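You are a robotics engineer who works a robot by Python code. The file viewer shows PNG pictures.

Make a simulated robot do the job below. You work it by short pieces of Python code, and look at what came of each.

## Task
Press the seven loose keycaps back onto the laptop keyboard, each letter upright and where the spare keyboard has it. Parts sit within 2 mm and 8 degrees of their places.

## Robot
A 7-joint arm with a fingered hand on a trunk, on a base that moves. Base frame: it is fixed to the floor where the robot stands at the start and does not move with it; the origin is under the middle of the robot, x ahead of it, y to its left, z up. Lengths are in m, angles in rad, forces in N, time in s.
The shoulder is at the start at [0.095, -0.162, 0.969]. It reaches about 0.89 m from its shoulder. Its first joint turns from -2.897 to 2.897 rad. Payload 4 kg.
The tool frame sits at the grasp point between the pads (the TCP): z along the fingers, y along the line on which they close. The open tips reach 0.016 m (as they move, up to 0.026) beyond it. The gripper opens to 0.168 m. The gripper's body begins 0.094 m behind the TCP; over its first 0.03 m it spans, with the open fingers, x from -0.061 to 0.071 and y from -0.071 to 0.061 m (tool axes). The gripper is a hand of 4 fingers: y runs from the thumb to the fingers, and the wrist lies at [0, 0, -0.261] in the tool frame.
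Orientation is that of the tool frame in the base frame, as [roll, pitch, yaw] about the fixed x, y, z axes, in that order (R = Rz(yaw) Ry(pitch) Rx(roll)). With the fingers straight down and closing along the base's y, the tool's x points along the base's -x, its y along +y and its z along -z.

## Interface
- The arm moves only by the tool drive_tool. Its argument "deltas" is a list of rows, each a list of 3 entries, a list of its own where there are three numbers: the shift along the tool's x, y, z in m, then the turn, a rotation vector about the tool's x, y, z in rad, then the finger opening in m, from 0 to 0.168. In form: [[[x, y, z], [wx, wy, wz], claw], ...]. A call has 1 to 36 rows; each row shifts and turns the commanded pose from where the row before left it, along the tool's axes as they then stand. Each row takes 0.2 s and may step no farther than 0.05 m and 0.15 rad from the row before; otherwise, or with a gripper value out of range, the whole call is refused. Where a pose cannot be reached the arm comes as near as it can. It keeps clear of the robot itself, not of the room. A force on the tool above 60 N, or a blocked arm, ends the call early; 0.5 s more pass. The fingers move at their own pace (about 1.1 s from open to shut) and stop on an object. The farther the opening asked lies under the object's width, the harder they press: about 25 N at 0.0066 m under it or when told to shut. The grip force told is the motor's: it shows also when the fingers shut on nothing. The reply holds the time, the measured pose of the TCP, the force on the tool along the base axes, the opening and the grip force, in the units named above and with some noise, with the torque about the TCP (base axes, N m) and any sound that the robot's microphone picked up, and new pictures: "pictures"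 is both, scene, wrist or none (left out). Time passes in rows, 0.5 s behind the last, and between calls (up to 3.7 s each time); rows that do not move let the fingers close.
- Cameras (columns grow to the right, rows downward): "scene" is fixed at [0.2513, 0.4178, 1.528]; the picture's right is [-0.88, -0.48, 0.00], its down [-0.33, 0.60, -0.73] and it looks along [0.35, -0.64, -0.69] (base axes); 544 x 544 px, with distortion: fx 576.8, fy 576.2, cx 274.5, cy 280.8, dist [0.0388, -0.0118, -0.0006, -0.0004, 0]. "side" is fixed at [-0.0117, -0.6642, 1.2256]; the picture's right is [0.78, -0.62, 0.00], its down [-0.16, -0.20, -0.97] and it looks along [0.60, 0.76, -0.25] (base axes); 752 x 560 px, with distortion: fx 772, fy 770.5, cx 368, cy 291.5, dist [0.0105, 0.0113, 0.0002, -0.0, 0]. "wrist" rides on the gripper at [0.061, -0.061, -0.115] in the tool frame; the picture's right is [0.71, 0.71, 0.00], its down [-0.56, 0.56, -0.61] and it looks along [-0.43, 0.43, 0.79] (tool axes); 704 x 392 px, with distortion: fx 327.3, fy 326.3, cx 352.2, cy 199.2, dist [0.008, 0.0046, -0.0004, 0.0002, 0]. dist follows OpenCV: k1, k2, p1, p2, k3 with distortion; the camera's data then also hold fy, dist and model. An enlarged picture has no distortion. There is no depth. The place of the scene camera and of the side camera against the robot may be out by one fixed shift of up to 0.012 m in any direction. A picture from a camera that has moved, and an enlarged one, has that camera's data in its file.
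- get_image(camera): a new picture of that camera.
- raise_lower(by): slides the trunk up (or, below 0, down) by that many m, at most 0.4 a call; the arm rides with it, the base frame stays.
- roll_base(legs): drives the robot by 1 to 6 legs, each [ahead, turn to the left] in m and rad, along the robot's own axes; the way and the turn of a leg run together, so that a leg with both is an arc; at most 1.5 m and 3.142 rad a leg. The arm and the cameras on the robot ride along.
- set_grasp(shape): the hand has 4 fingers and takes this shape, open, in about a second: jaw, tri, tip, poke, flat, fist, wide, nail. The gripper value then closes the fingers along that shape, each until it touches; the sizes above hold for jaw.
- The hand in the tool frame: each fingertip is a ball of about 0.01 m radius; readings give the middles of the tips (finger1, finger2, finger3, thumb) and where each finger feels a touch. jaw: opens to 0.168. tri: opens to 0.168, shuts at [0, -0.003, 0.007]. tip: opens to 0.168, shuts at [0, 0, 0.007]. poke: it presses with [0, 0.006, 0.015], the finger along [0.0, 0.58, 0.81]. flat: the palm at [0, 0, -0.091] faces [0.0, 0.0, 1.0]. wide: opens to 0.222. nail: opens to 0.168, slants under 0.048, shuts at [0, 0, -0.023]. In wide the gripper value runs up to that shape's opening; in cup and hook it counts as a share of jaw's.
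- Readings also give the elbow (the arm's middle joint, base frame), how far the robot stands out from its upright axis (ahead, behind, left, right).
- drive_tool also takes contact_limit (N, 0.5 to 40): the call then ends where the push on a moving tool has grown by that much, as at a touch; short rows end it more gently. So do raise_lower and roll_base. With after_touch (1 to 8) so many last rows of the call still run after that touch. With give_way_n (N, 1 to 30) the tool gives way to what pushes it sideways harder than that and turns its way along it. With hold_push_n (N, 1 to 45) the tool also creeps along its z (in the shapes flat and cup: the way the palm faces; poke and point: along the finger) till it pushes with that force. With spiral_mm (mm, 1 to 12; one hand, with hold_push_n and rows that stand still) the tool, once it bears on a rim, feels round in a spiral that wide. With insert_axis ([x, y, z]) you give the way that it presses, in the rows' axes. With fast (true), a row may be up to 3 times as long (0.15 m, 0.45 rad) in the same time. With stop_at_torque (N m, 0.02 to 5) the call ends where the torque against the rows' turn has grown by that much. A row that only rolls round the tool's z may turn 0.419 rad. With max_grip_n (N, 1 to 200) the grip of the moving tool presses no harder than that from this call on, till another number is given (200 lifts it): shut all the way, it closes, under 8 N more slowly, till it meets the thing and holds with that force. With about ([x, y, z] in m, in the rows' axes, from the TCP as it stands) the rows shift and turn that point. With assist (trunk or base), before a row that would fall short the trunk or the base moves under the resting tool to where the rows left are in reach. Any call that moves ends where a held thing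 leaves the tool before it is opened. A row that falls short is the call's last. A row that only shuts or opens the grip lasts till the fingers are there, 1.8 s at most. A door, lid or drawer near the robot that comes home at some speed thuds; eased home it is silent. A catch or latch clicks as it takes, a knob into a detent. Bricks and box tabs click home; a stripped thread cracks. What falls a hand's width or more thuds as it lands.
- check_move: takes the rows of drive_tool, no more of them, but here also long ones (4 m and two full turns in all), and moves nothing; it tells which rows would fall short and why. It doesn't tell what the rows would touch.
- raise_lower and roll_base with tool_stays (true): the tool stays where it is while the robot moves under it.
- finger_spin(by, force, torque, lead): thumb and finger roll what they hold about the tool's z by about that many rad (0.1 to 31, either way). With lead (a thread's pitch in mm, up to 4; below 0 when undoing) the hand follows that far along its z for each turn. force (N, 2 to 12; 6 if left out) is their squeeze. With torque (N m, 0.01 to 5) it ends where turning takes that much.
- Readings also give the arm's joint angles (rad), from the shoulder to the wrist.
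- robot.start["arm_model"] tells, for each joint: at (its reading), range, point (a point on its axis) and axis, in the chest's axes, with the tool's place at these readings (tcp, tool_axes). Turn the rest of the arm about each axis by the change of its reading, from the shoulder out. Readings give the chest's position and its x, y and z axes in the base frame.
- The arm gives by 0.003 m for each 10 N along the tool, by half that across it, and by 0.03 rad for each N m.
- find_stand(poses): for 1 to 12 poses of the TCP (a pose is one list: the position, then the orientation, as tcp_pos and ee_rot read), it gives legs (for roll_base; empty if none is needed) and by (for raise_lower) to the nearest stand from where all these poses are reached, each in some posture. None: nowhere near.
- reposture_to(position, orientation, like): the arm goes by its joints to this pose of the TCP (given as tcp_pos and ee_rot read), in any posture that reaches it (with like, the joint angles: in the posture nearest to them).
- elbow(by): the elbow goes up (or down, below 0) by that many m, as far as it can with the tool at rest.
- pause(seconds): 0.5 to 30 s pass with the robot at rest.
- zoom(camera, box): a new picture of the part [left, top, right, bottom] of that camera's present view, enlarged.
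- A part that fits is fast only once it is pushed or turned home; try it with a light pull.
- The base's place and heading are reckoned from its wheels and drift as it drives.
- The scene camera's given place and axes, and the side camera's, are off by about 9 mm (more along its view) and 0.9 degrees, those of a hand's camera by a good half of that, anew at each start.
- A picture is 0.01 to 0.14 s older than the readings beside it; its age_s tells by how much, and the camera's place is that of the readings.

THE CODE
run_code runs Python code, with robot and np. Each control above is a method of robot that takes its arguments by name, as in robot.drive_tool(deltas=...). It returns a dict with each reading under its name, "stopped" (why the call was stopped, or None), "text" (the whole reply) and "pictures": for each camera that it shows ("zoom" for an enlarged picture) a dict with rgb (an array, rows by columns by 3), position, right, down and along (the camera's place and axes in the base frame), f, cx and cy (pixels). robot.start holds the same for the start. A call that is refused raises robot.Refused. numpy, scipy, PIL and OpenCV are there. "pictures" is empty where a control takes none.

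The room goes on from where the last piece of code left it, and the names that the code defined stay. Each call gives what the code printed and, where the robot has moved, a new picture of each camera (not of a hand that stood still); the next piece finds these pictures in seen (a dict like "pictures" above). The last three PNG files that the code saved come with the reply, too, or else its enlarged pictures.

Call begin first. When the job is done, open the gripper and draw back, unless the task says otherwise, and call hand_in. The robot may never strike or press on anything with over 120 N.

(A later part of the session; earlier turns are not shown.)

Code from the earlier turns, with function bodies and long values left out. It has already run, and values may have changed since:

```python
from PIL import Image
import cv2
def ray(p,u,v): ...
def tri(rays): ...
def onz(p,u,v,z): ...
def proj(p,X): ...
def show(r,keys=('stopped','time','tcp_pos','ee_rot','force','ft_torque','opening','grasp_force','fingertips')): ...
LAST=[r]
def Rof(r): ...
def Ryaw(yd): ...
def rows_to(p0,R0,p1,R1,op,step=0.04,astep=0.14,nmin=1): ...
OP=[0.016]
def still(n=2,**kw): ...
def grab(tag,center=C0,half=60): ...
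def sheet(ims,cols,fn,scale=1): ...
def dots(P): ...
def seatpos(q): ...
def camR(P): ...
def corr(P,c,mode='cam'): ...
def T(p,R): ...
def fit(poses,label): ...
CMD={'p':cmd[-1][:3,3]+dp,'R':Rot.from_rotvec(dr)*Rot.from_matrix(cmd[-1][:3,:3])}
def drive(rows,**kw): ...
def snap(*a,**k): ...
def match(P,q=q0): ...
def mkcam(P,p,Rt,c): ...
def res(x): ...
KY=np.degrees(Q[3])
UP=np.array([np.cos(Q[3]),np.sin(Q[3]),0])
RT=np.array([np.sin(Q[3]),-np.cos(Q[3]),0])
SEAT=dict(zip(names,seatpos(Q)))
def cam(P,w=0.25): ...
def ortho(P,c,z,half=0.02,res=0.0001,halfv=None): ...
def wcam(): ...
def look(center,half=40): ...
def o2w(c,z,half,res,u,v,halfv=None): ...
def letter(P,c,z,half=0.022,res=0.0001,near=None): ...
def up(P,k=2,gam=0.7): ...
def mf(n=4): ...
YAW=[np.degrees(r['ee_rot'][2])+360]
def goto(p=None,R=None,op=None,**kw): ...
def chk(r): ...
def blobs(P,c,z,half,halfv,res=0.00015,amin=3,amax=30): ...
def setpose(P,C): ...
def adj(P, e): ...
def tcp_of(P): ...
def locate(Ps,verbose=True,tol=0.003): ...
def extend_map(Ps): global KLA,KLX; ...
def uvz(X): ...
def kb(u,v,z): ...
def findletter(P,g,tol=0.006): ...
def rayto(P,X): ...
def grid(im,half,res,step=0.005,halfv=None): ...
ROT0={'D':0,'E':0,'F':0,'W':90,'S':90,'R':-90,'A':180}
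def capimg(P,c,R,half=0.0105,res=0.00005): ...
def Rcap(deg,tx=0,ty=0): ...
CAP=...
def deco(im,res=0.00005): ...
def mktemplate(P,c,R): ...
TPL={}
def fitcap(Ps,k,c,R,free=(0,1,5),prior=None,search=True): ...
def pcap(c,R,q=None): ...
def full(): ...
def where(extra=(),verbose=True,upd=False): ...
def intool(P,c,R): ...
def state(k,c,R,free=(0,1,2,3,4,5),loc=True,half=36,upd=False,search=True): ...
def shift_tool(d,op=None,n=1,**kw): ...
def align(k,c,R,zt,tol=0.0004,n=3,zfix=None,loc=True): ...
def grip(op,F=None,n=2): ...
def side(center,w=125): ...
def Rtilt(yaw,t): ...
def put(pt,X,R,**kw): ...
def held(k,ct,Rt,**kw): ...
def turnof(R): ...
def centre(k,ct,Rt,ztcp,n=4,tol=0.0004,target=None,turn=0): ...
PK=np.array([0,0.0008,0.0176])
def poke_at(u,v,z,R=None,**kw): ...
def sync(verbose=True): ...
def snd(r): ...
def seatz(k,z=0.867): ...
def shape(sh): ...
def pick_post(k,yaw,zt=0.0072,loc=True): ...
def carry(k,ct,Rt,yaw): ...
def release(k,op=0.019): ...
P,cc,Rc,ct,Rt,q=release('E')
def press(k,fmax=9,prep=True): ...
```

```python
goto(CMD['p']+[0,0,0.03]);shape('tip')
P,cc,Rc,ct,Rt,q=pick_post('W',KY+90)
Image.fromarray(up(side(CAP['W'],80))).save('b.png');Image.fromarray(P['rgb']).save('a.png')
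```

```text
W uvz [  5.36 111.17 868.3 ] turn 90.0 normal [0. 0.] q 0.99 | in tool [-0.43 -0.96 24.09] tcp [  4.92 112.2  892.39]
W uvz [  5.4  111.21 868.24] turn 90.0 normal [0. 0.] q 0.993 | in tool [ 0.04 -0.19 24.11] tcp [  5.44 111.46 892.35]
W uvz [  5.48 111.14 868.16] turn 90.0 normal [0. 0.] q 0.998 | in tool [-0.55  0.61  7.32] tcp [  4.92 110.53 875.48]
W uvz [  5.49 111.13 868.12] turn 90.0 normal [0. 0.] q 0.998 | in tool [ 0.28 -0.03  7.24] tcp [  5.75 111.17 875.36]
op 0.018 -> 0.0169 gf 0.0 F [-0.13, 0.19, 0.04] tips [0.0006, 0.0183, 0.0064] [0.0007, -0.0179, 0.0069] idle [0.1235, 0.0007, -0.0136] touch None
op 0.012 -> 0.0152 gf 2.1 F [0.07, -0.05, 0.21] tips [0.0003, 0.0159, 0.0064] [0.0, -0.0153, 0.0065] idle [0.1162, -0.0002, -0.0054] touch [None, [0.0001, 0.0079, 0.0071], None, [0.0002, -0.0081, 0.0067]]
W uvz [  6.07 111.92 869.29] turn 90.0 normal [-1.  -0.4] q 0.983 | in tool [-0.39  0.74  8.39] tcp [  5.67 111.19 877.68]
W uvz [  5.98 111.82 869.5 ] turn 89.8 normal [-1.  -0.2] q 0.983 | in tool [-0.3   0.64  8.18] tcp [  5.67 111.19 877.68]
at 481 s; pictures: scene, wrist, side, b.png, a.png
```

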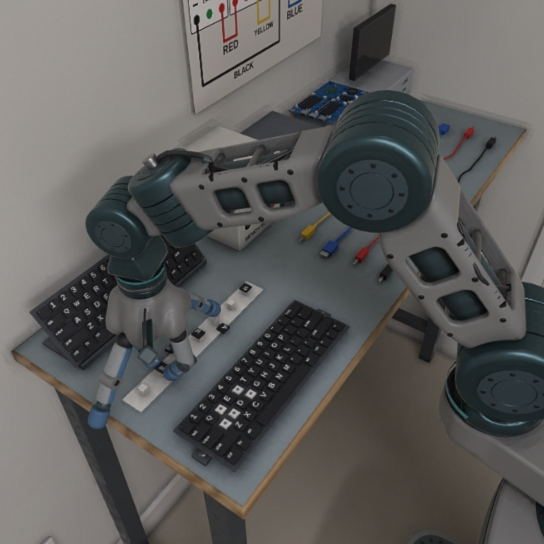

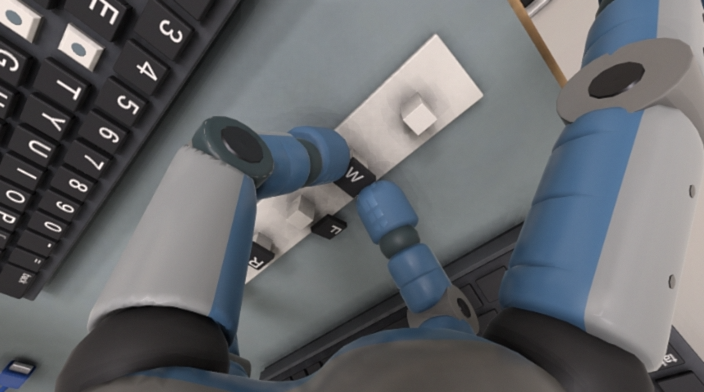

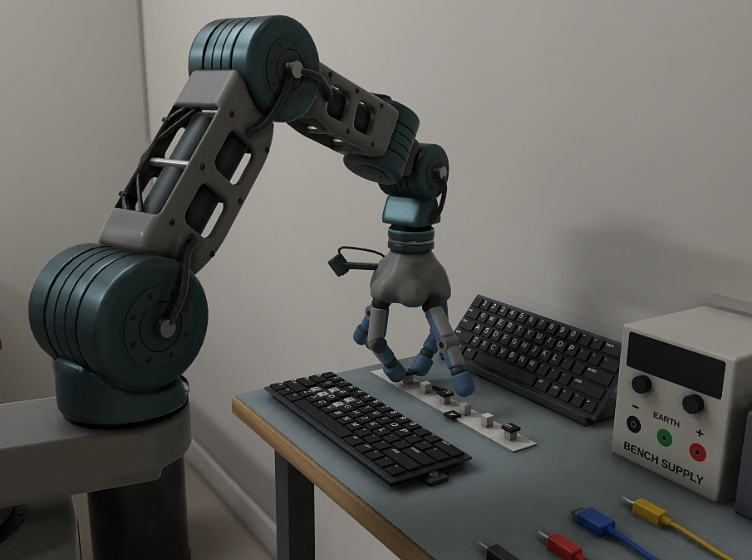

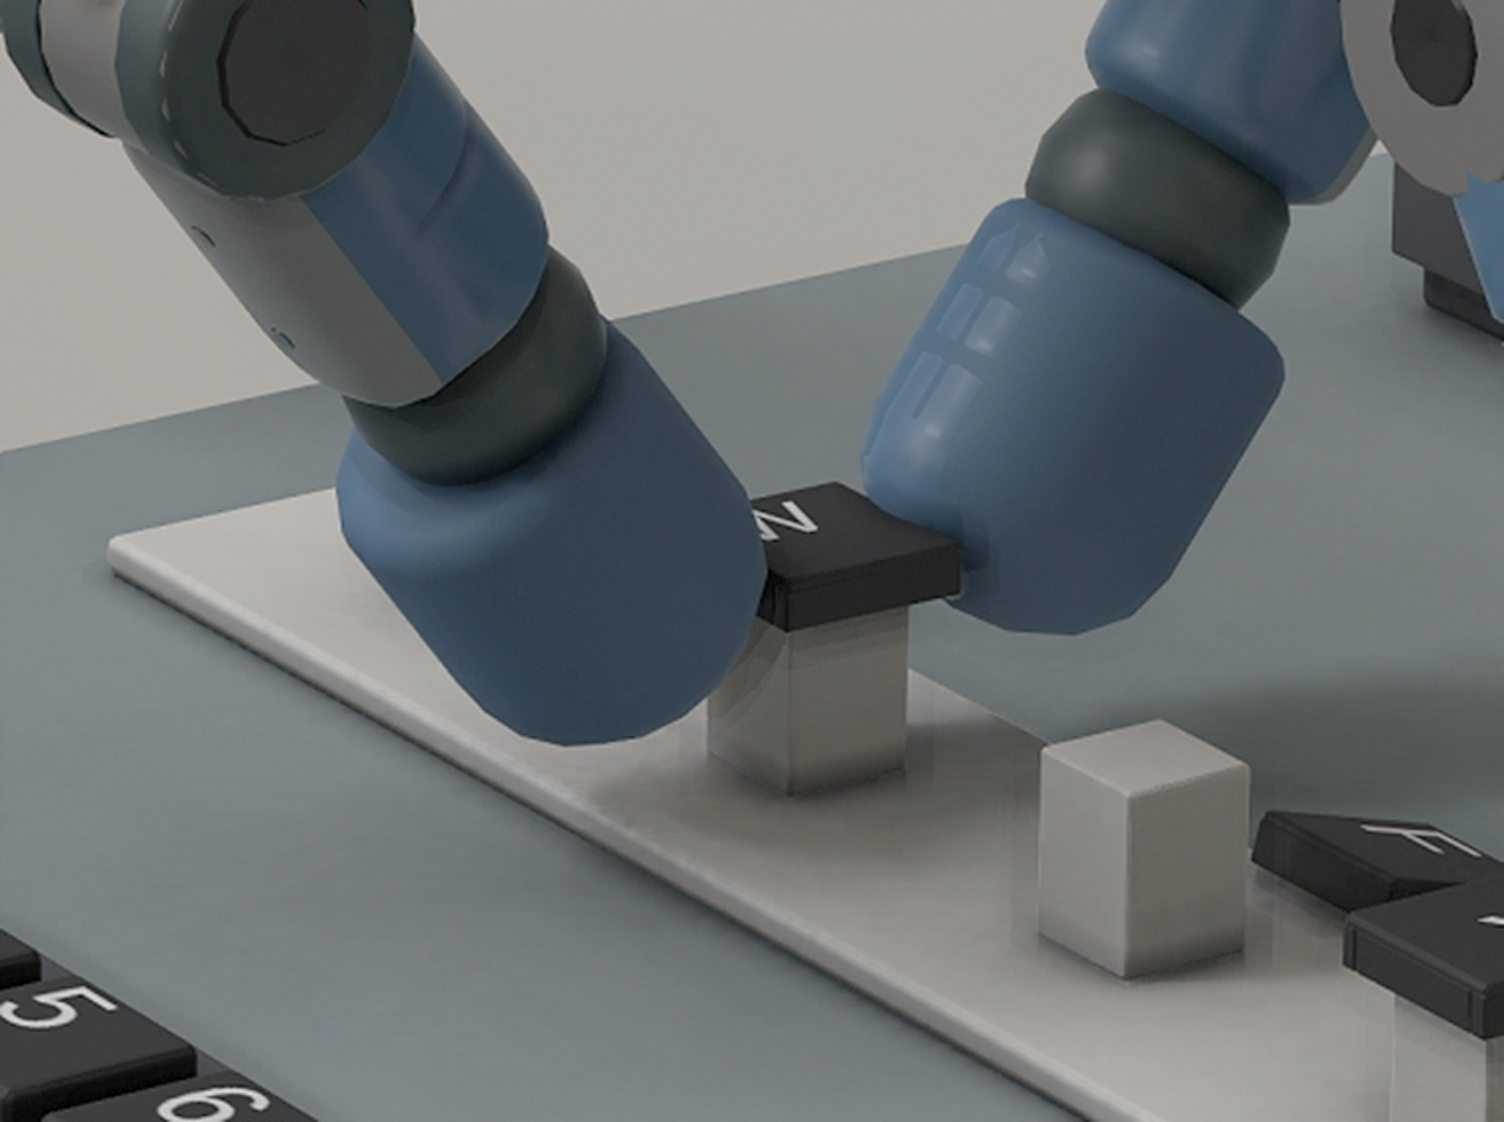

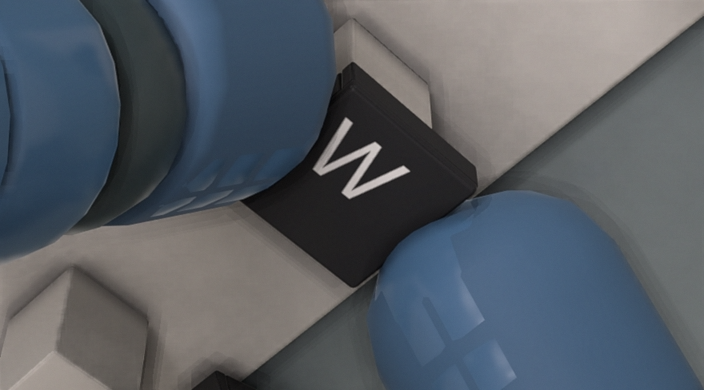

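```python
P,cc,Rc,ct,Rt=carry('W',ct,Rt,KY)
P,cc,Rc,ct,Rt,q=release('W')
```

```text
0.0158 2.4 [0.155, -0.443, 0.147, 2.101, 0.002, 0.892, 1.967]
W uvz [  0.74  -0.2  881.67] turn -0.3 normal [1.1 0.3] q 0.989 | in tool [-0.05  0.38  7.75] tcp [  0.36  -0.17 889.42]
   error u,v,z [-0.74  0.2  -1.92] turn 0.3
W uvz [ -0.25  -0.63 879.77] turn -0.4 normal [1.3 0.2] q 0.988 | in tool [0.02 0.31 7.6 ] tcp [ -0.55  -0.69 887.38]
   error u,v,z [0.25 0.63 0.12] turn 0.4
W uvz [ -0.22  -0.65 879.71] turn -0.3 normal [1.2 0.2] q 0.99 | in tool [0.   0.33 7.65] tcp [ -0.55  -0.68 887.36]
   error u,v,z [ 0.22  0.65 -1.56] turn 0.3
W uvz [  0.01   0.81 878.61] turn -0.3 normal [1.2 0.4] q 0.987 | in tool [0.04 0.3  7.58] tcp [ -0.28   0.75 886.19]
   error u,v,z [-0.01 -0.81 -0.39] turn 0.3
W uvz [  0.55   0.01 877.51] turn -0.3 normal [1.2 0.3] q 0.987 | in tool [0.01 0.31 7.62] tcp [  0.24  -0.03 885.13]
   error u,v,z [-0.55 -0.01  0.67] turn 0.3
W uvz [ -0.38  -0.5  878.43] turn -0.3 normal [1.2 0.2] q 0.988 | in tool [0.03 0.3  7.59] tcp [ -0.68  -0.56 886.02]
   error u,v,z [ 0.38  0.5  -0.22] turn 0.3
[-0.03 -0.11  0.13] [None, [-0.0003, 0.0082, 0.0066], None, [0.0, -0.0069, 0.0073]]
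[]
0.0205 0.0 [-0.0008, 0.0175, 0.0063] [-0.0003, -0.0189, 0.0061]
W uvz [  3.33  -3.95 868.39] turn 5.5 normal [ 8.3 -8.7] q 0.999 | in tool [-3.43  3.99 17.62] tcp [ -0.66  -0.57 886.02]
seat [  0.       0.     865.4301]
at 496 s; pictures: scene, wrist, side, b.png, a.png
```

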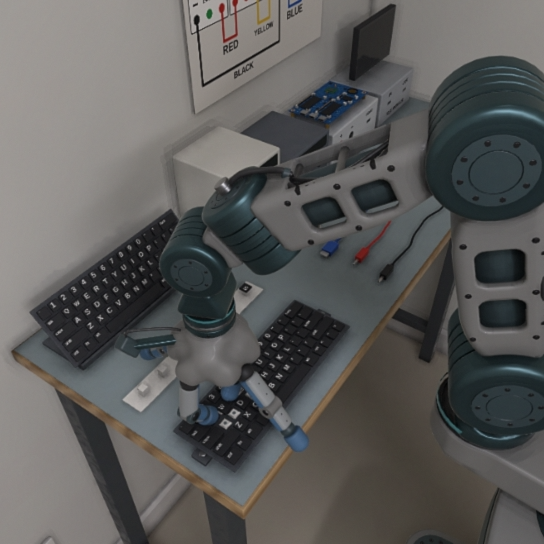

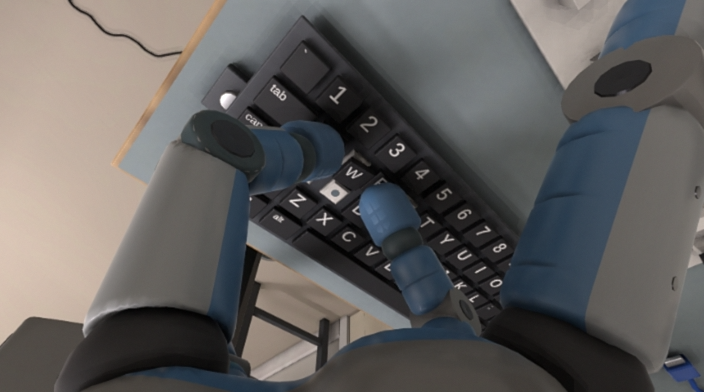

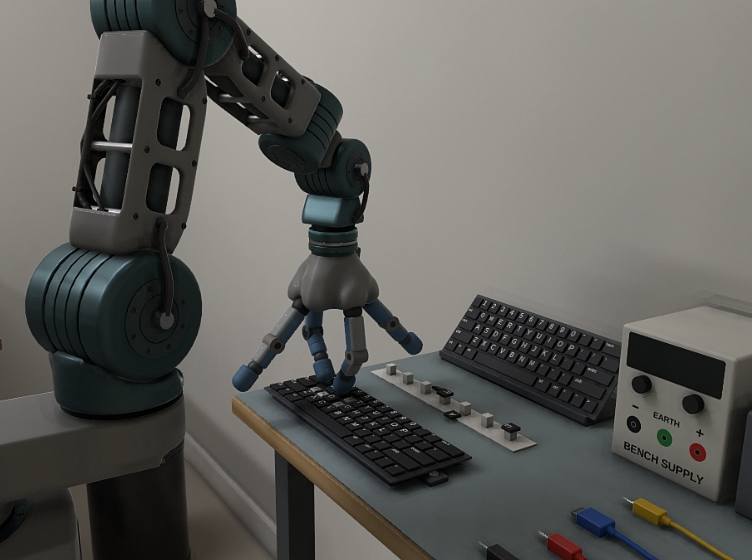

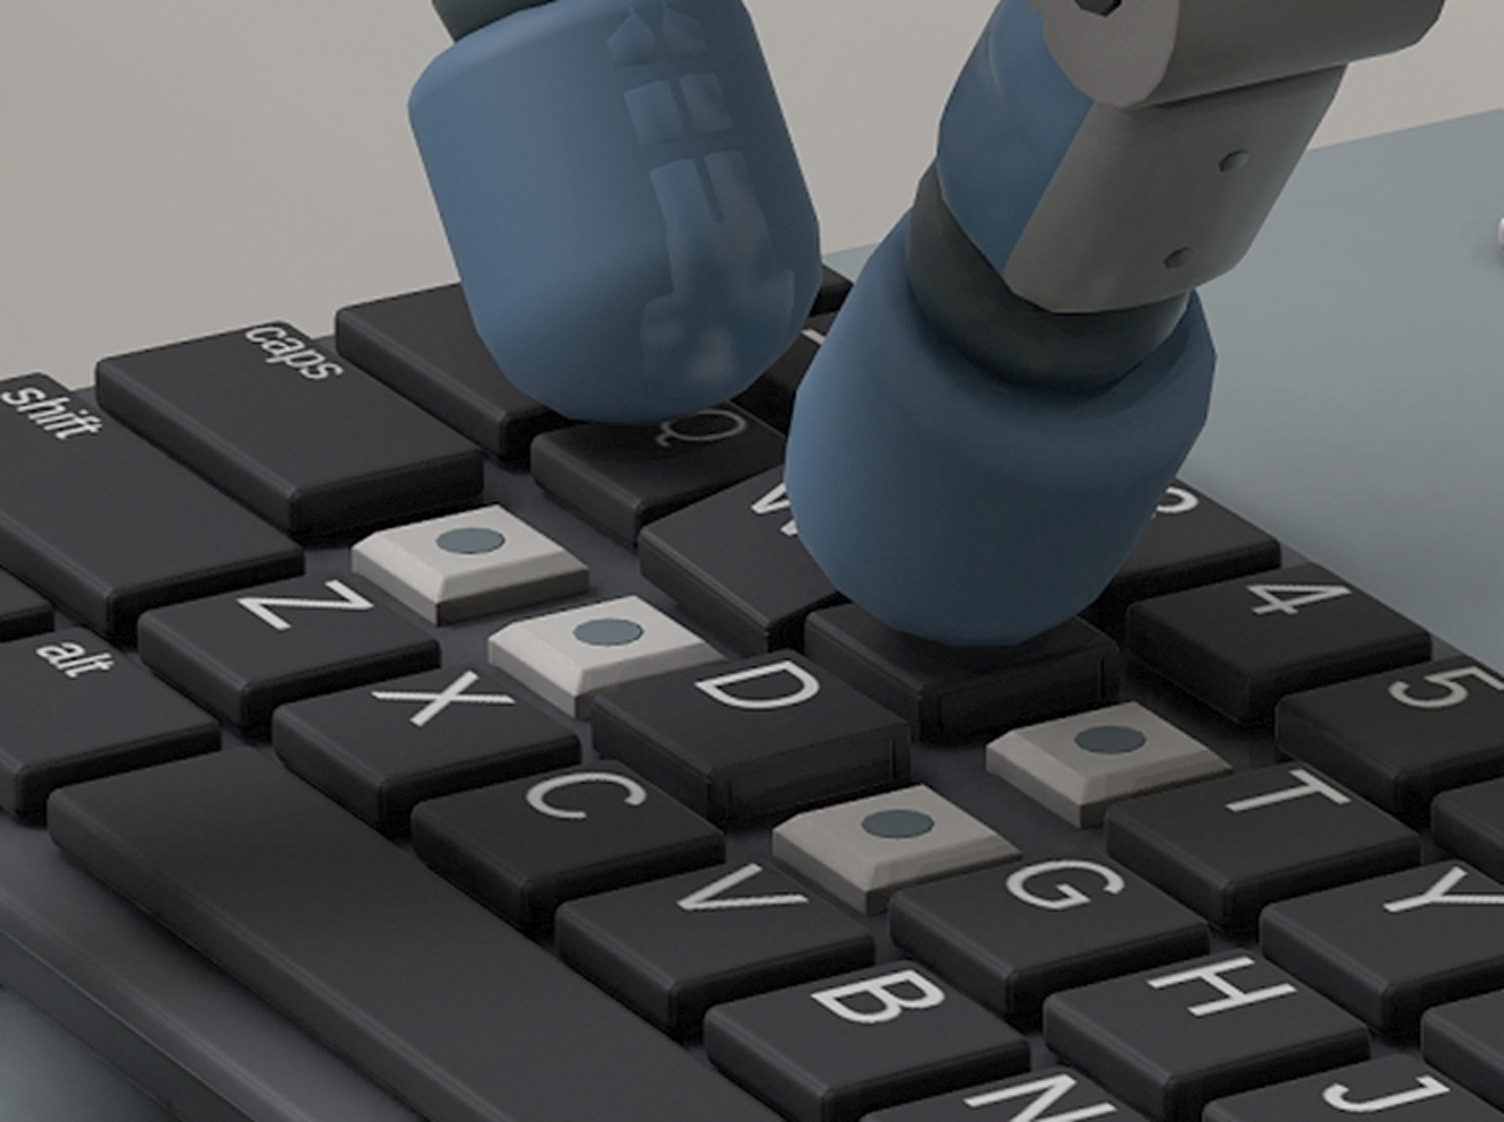

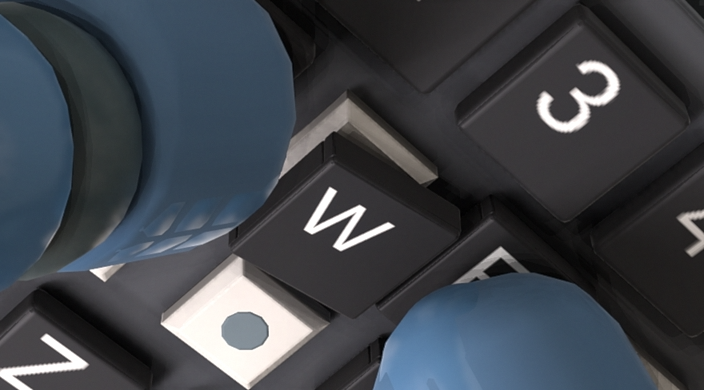

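```python
def to_poke():
    goto(CMD['p']+[0,0,0.008],step=0.004);goto(CMD['p']+[0,0,0.05],step=0.02);shape('poke');robot.pause(seconds=1)
def nudge(k,cc,over=0.7,yaw=None,fmin=0.9,fmax=2.4):
    a=uvz(cc);b=uvz(SEAT[k]);d=b[:2]-a[:2];L=np.linalg.norm(d);d/=L
    if yaw is None:
        yaw=KY+90+np.degrees(np.arctan2(-d[0],d[1]))
        while yaw>240:yaw-=180
        while yaw<-50:yaw+=180
    print('yaw',yaw,'length',L);goto(R=yaw)
    poke_at(a[0],a[1],882,step=0.015);sync(False);poke_at(a[0],a[1],873,step=0.004);sync(False);poke_at(a[0],a[1],a[2]+2.2);t=sync(False)
    print('nail at',uvz(t[0]+t[1].apply(PK)).round(1))
    f0,r=mf(10);z=a[2]+1;heard=[];sims=[]
    for i in range(6):
        r1=poke_at(a[0],a[1],z);f,r=mf(5);print(round(z,1),(f-f0).round(2),r.get('touch') and r['touch'][3],snd(r1)+snd(r))
        if (f-f0)[2]>fmin:break
        z-=0.7
    n=int(np.ceil((L+over)/1.0))
    for i in range(1,n+1):
        p=a[:2]+d*(L+over)*i/n
        r1=poke_at(p[0],p[1],z);f,r=mf(5);e=f-f0;h=snd(r1)+snd(r);heard+=h
        print(p.round(1),round(z,1),np.array([e@RT,e@UP,e[2]]).round(2),r.get('touch') and r['touch'][3],h)
        sims.append(side(SEAT[k],63)['rgb'])
        if heard:break
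        if e[2]<fmin and z>866.0:z-=0.5
        if e[2]>fmax:z+=0.4
    poke_at(p[0],p[1],873,step=0.003);poke_at(b[0],b[1],915,step=0.015);still(2)
    out=state(k,seatz(k),Rcap(0),upd=True);print('seat',b.round(2),heard)
    sheet(sims,3,'a.png',0.6);Image.fromarray(up(side(SEAT[k],80))).save('b.png')
    return out
to_poke()
out=nudge('W',cc)
```

```text
yaw 123.78361950645231 length 5.169847777245627
nail at [  2.4  -3.5 870.5]
869.4 [0.06 0.14 0.44] None []
868.7 [0.34 0.22 0.11] None []
868.0 [ 0.11 -0.08  1.72] [0.0032, -0.0009, 0.0176] []
[ 2.7 -3.2] 868.0 [0.11 0.03 2.22] [0.0047, -0.0011, 0.0172] []
[ 2.1 -2.5] 868.0 [ 0.04 -0.56  3.27] [0.004, -0.0011, 0.0175] []
[ 1.4 -1.7] 868.4 [-0.15  0.43  0.23] None []
[ 0.8 -1. ] 867.9 [-0.19  0.54  0.18] None []
[ 0.2 -0.2] 867.4 [0.09 0.58 0.12] None []
[-0.5  0.5] 866.9 [0.37 0.05 1.7 ] [0.0005, -0.0008, 0.0186] ['heard: snap']
W uvz [ -0.1   -0.16 867.23] turn 1.0 normal [-0.1  0. ] q 0.999 | in tool [ 0.81  0.74 65.05] tcp [  0.72  -0.21 932.28]
seat [  0.     0.   865.43] ['heard: snap']
at 528 s; pictures: scene, wrist, side, a.png, b.png
```

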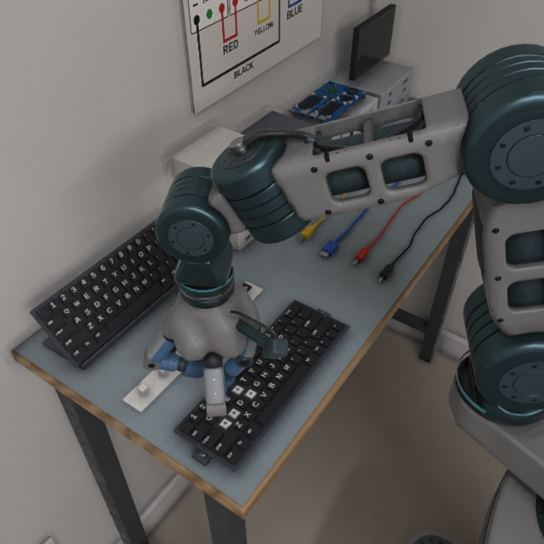

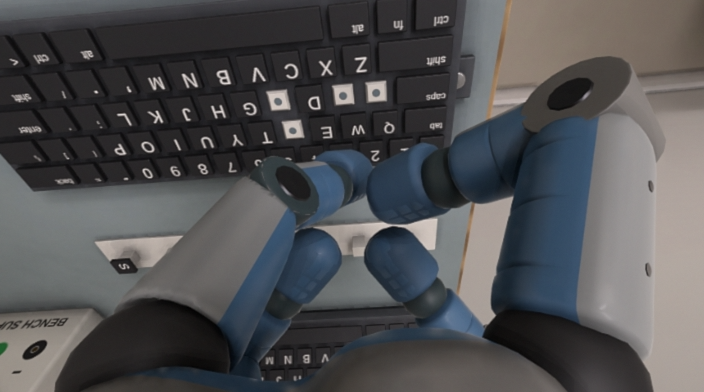

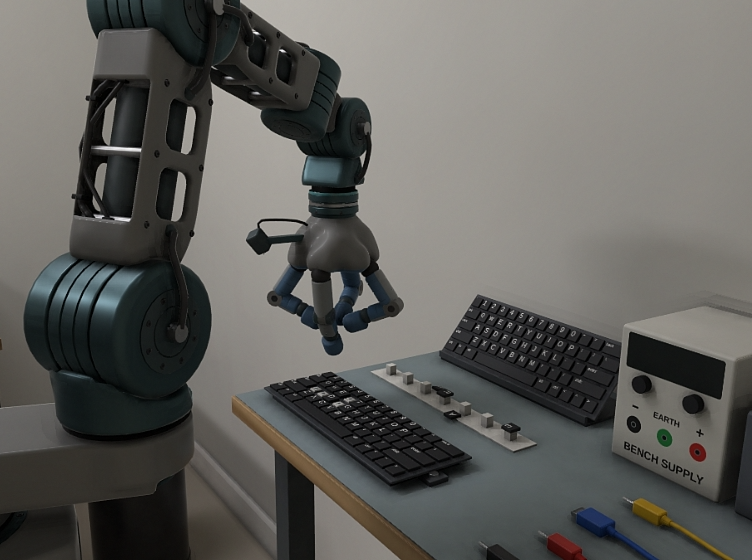

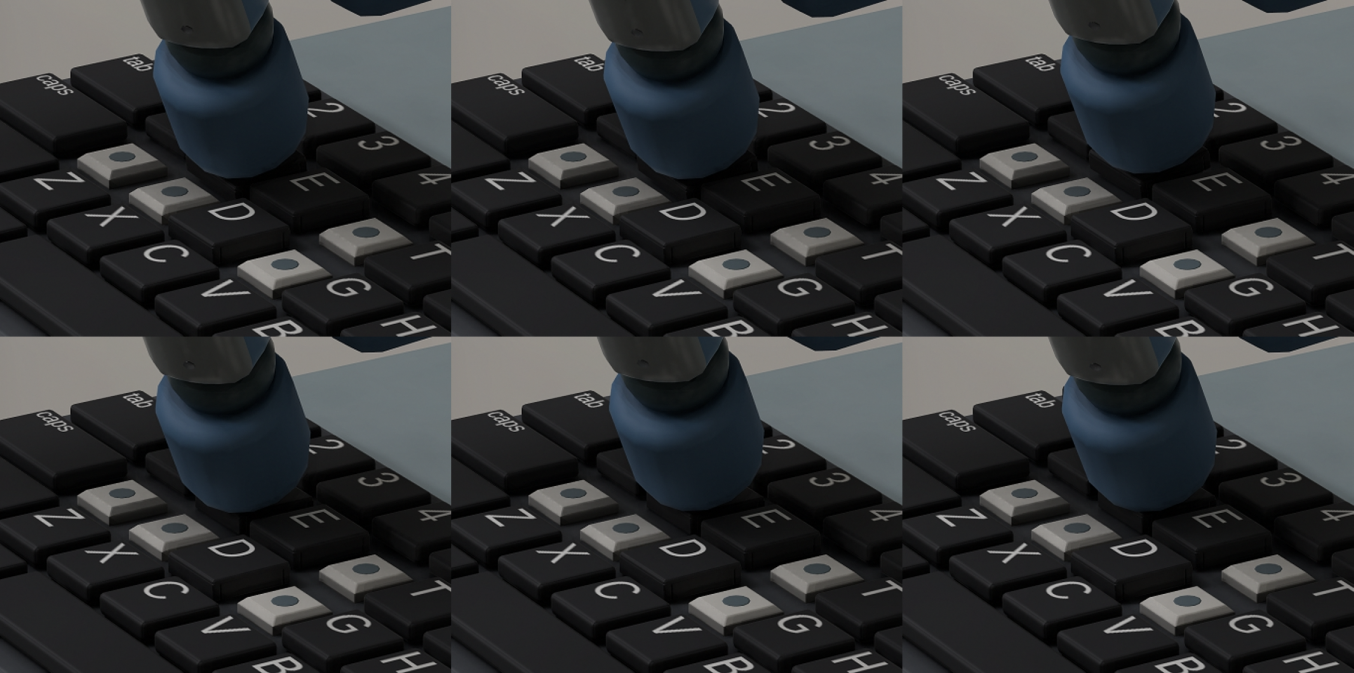

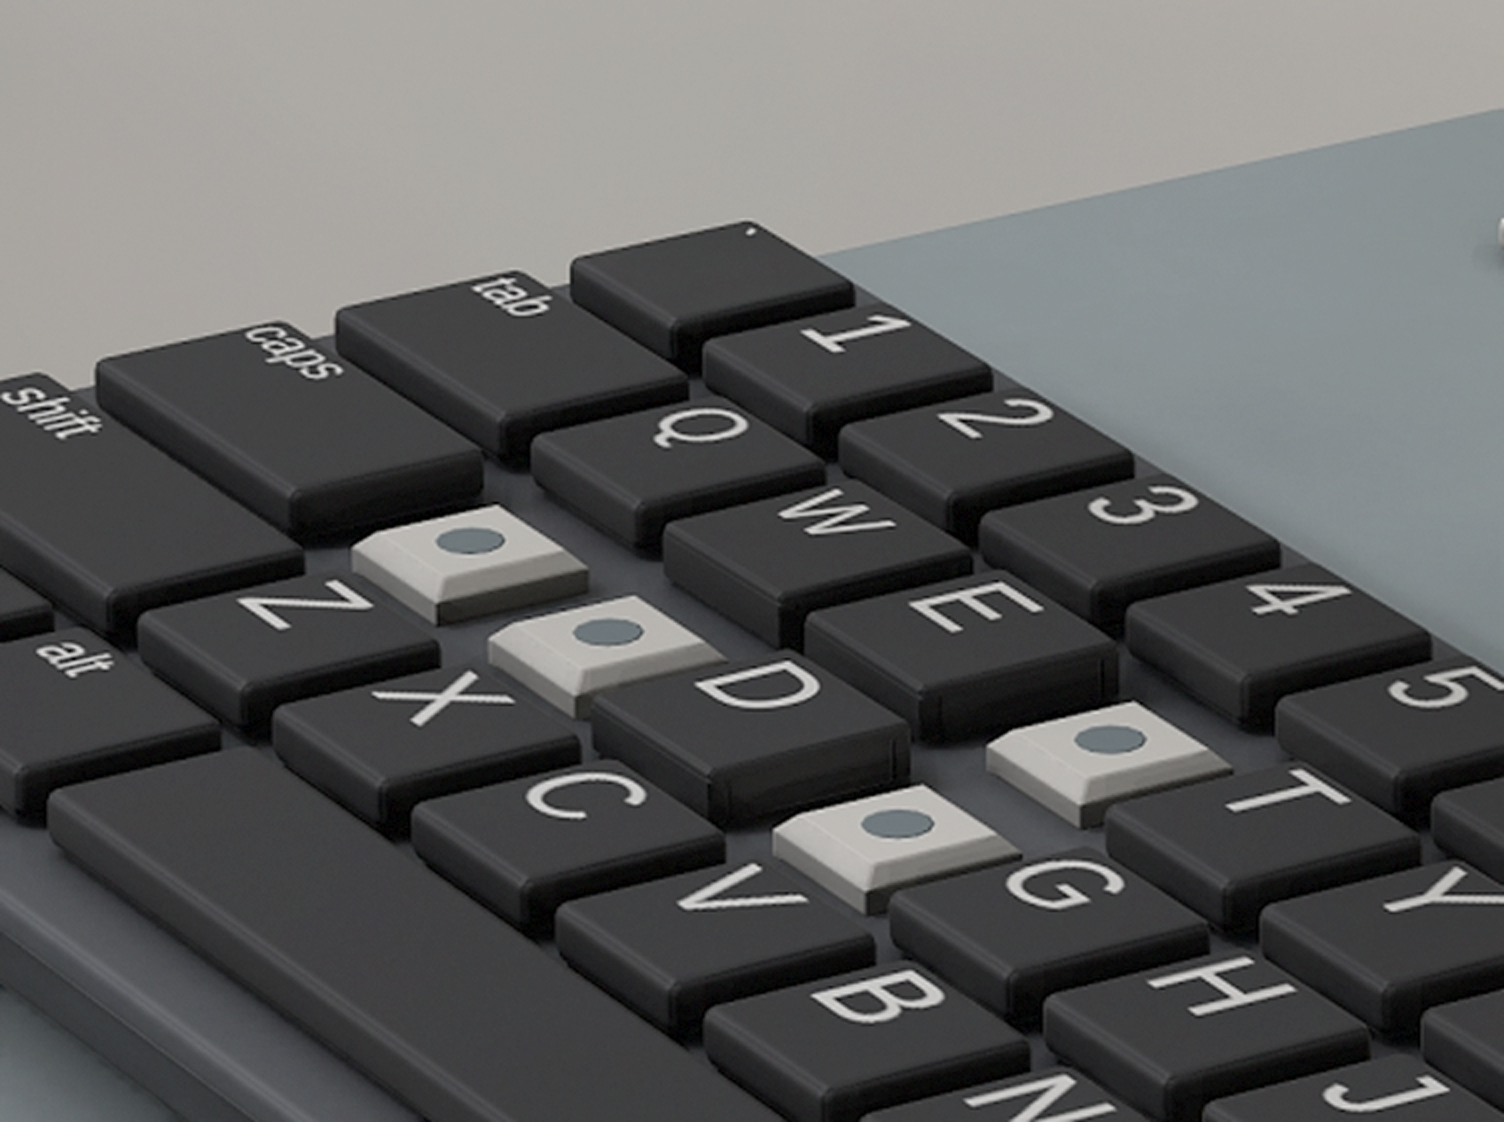

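```python
goto(CMD['p']+[0,0,0.03],KY+90);shape('tip')
P,cc,Rc,ct,Rt,q=pick_post('R',KY+90,zt=0.0076)
Image.fromarray(up(side(CAP['R'],80))).save('b.png');Image.fromarray(P['rgb']).save('a.png')
```

```text
R uvz [ 85.4  111.29 868.06] turn -90.0 normal [0. 0.] q 0.993 | in tool [ 0.8   0.83 24.76] tcp [ 86.2  110.49 892.82]
R uvz [ 85.38 111.25 868.16] turn -89.9 normal [0. 0.] q 0.992 | in tool [ 0.22 -0.07 23.56] tcp [ 85.59 111.35 891.72]
R uvz [ 85.38 111.21 868.12] turn -89.9 normal [0. 0.] q 0.998 | in tool [-0.04  0.08  7.46] tcp [ 85.34 111.14 875.58]
op 0.018 -> 0.0191 gf 0.1 F [-0.01, -0.02, 0.09] tips [0.0, 0.0173, 0.007] [-0.0003, -0.0191, 0.006] idle [0.1242, -0.0003, -0.0127] touch None
op 0.012 -> 0.0135 gf 1.7 F [0.05, 0.44, 0.54] tips [0.0002, 0.0147, 0.0063] [-0.0002, -0.0164, 0.0069] idle [0.1163, -0.0005, -0.0055] touch [None, [0.0003, 0.0072, 0.0069], None, [0.0004, -0.0085, 0.0068]]
R uvz [ 85.58 110.51 868.59] turn -90.1 normal [-0.5  2.1] q 0.997 | in tool [-0.21 -0.61  8.48] tcp [ 85.36 111.13 877.07]
R uvz [ 85.59 110.51 868.58] turn -90.1 normal [-0.6  2.3] q 0.997 | in tool [-0.2  -0.62  8.47] tcp [ 85.37 111.14 877.05]
at 551 s; pictures: scene, wrist, side, b.png, a.png
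```

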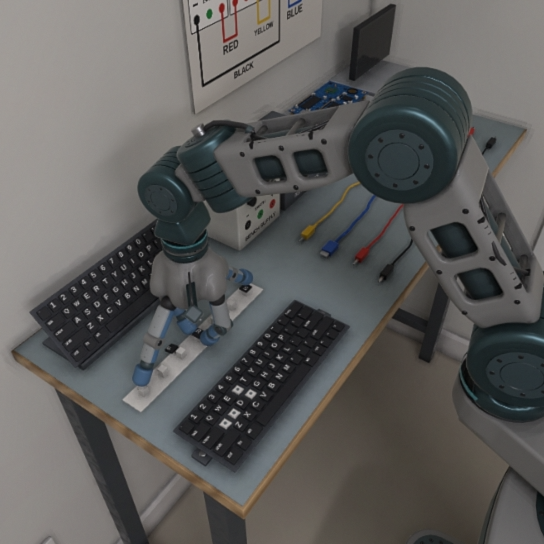

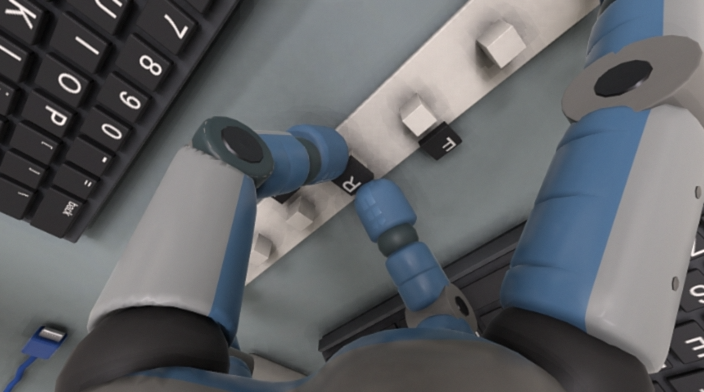

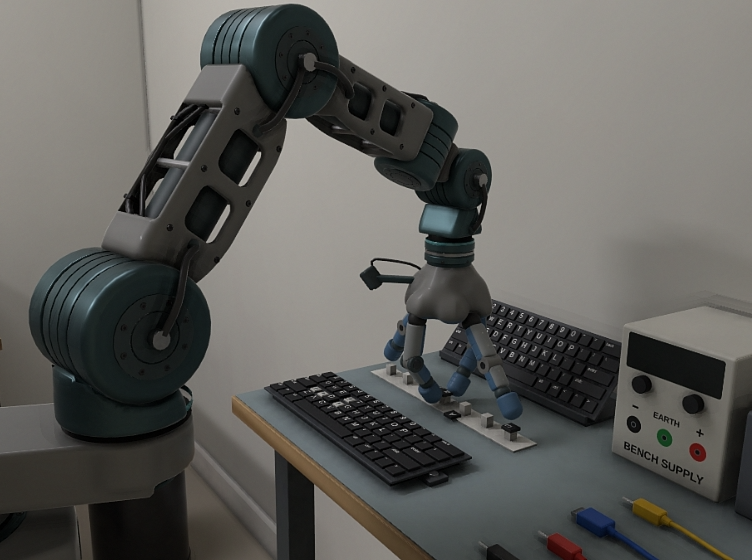

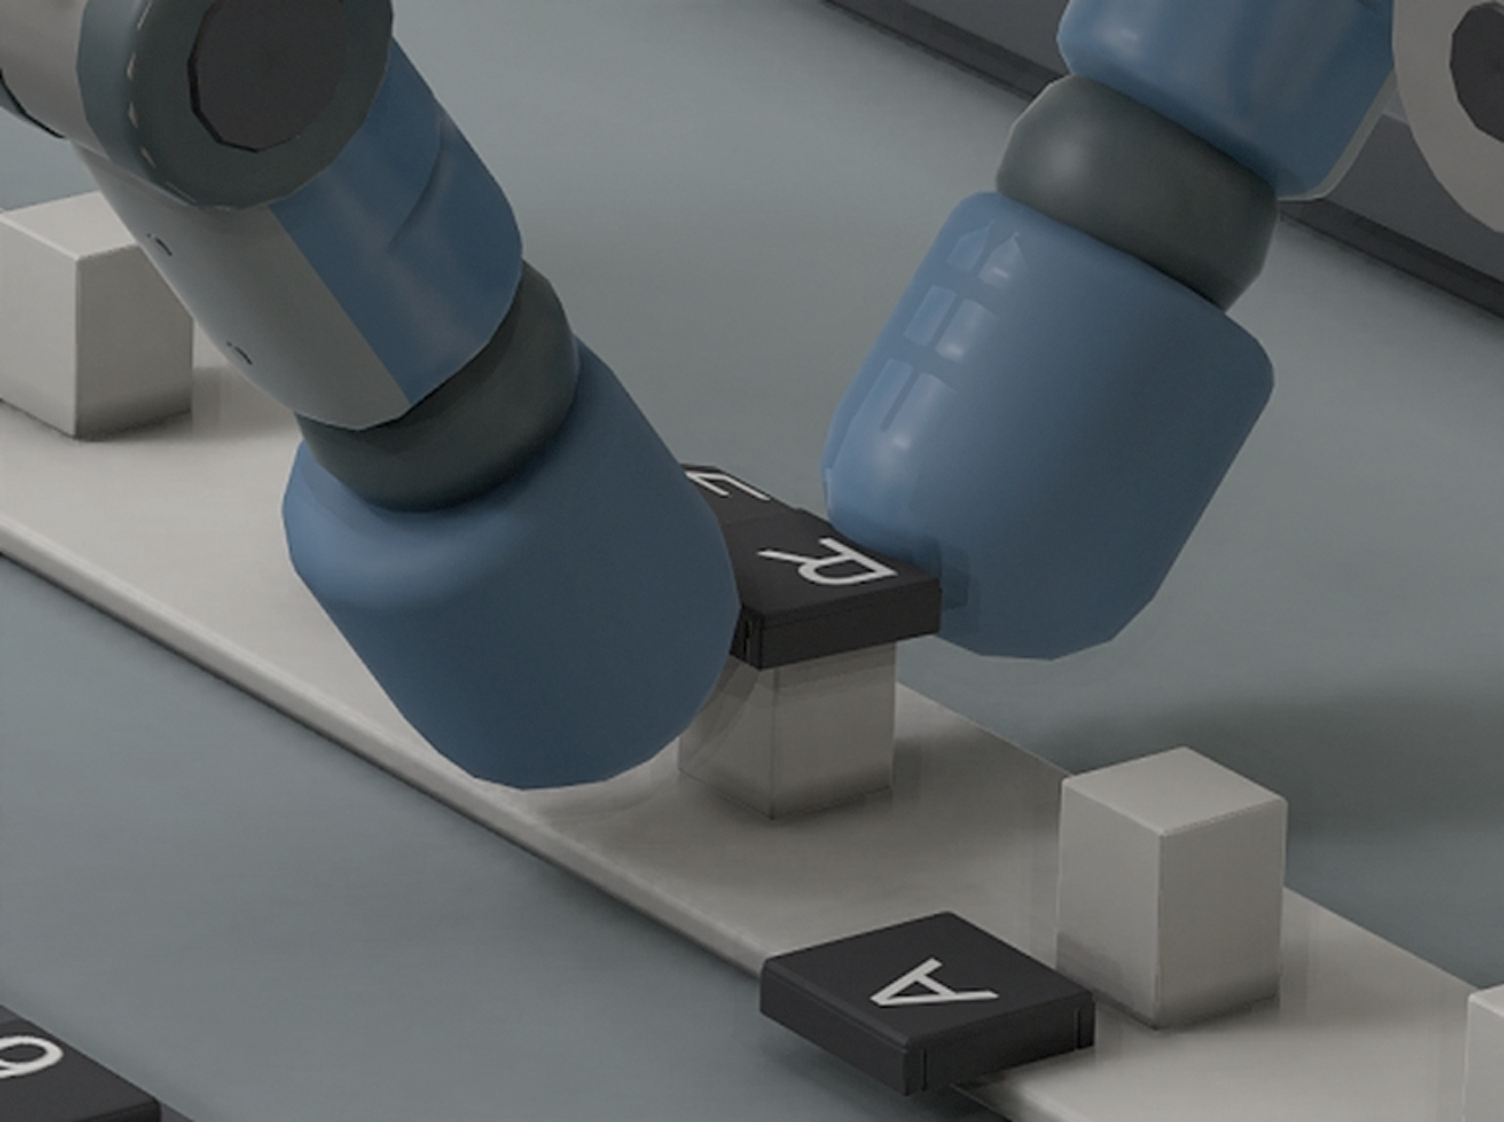

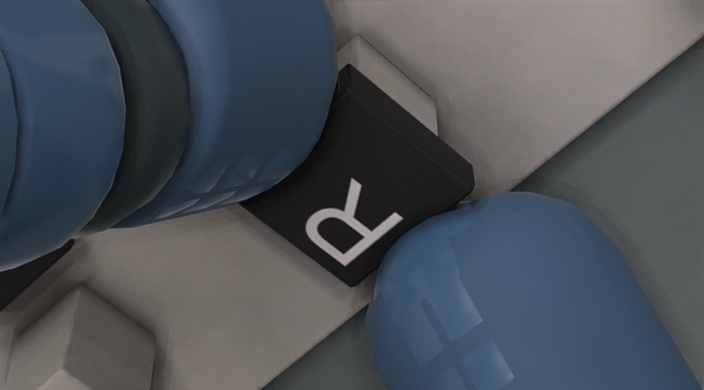

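```python
def confirm(k,ct,Rt):
    shift_tool([0,0,-0.0016],n=2);robot.pause(seconds=3)
    P,cc,Rc,ct2,Rt,q=held(k,ct,Rt)
    assert q>0.95 and abs(ct2[2]-ct[2])<0.0006,'slips'
    return ct2,Rt
ct,Rt=confirm('R',ct,Rt)
P,cc,Rc,ct,Rt=carry('R',ct,Rt,KY+180)
P,cc,Rc,ct,Rt,q=release('R')
```

```text
R uvz [ 85.52 110.56 870.55] turn -90.1 normal [-0.3  2.7] q 0.997 | in tool [-0.17 -0.64  8.43] tcp [ 85.35 111.21 878.98]
0.0134 2.1 [0.562, -0.904, 0.236, 1.984, 0.0, 0.918, -1.117]
R uvz [ 37.21   0.63 881.2 ] turn -0.5 normal [-5.9 -0.7] q 0.967 | in tool [-0.21 -0.5   8.75] tcp [ 36.7    0.42 889.95]
   error u,v,z [ 0.84 -0.63 -2.45] turn 0.5
R uvz [ 38.01  -0.56 878.49] turn -0.6 normal [-5.9 -0.8] q 0.968 | in tool [-0.21 -0.49  8.76] tcp [ 37.52  -0.78 887.24]
   error u,v,z [0.03 0.56 0.26] turn 0.6
R uvz [ 38.13  -0.67 878.74] turn -0.5 normal [-6.1 -0.7] q 0.964 | in tool [-0.09 -0.61  8.51] tcp [ 37.51  -0.78 887.24]
   error u,v,z [-0.08  0.67 -1.44] turn 0.5
R uvz [ 38.27   0.75 877.66] turn -0.6 normal [-6.3 -0.8] q 0.964 | in tool [-0.08 -0.62  8.49] tcp [ 37.64   0.67 886.15]
   error u,v,z [-0.22 -0.75 -0.35] turn 0.6
R uvz [ 38.03  -0.59 877.57] turn -0.6 normal [-6.2 -0.7] q 0.964 | in tool [-0.09 -0.6   8.5 ] tcp [ 37.42  -0.69 886.07]
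   error u,v,z [ 0.02  0.59 -0.27] turn 0.6
R uvz [ 37.28   0.27 876.54] turn -0.6 normal [-6.6 -0.9] q 0.959 | in tool [-0.16 -0.49  8.65] tcp [ 36.78   0.1  885.19]
   error u,v,z [ 0.77 -0.27  0.61] turn 0.6
[ 0.03 -0.14  0.45] [None, [0.0002, 0.0064, 0.0084], None, [0.0011, -0.0099, 0.0109]]
[]
0.0192 0.0 [0.0004, 0.0186, 0.0067] [-0.0001, -0.0185, 0.0076]
R uvz [ 38.21   0.21 867.02] turn 0.1 normal [-0.6  0. ] q 0.992 | in tool [-0.07 -1.44 18.11] tcp [ 36.77   0.1  885.13]
seat [ 38.0459   0.     865.4301]
at 570 s; pictures: scene, wrist, side, b.png, a.png
```

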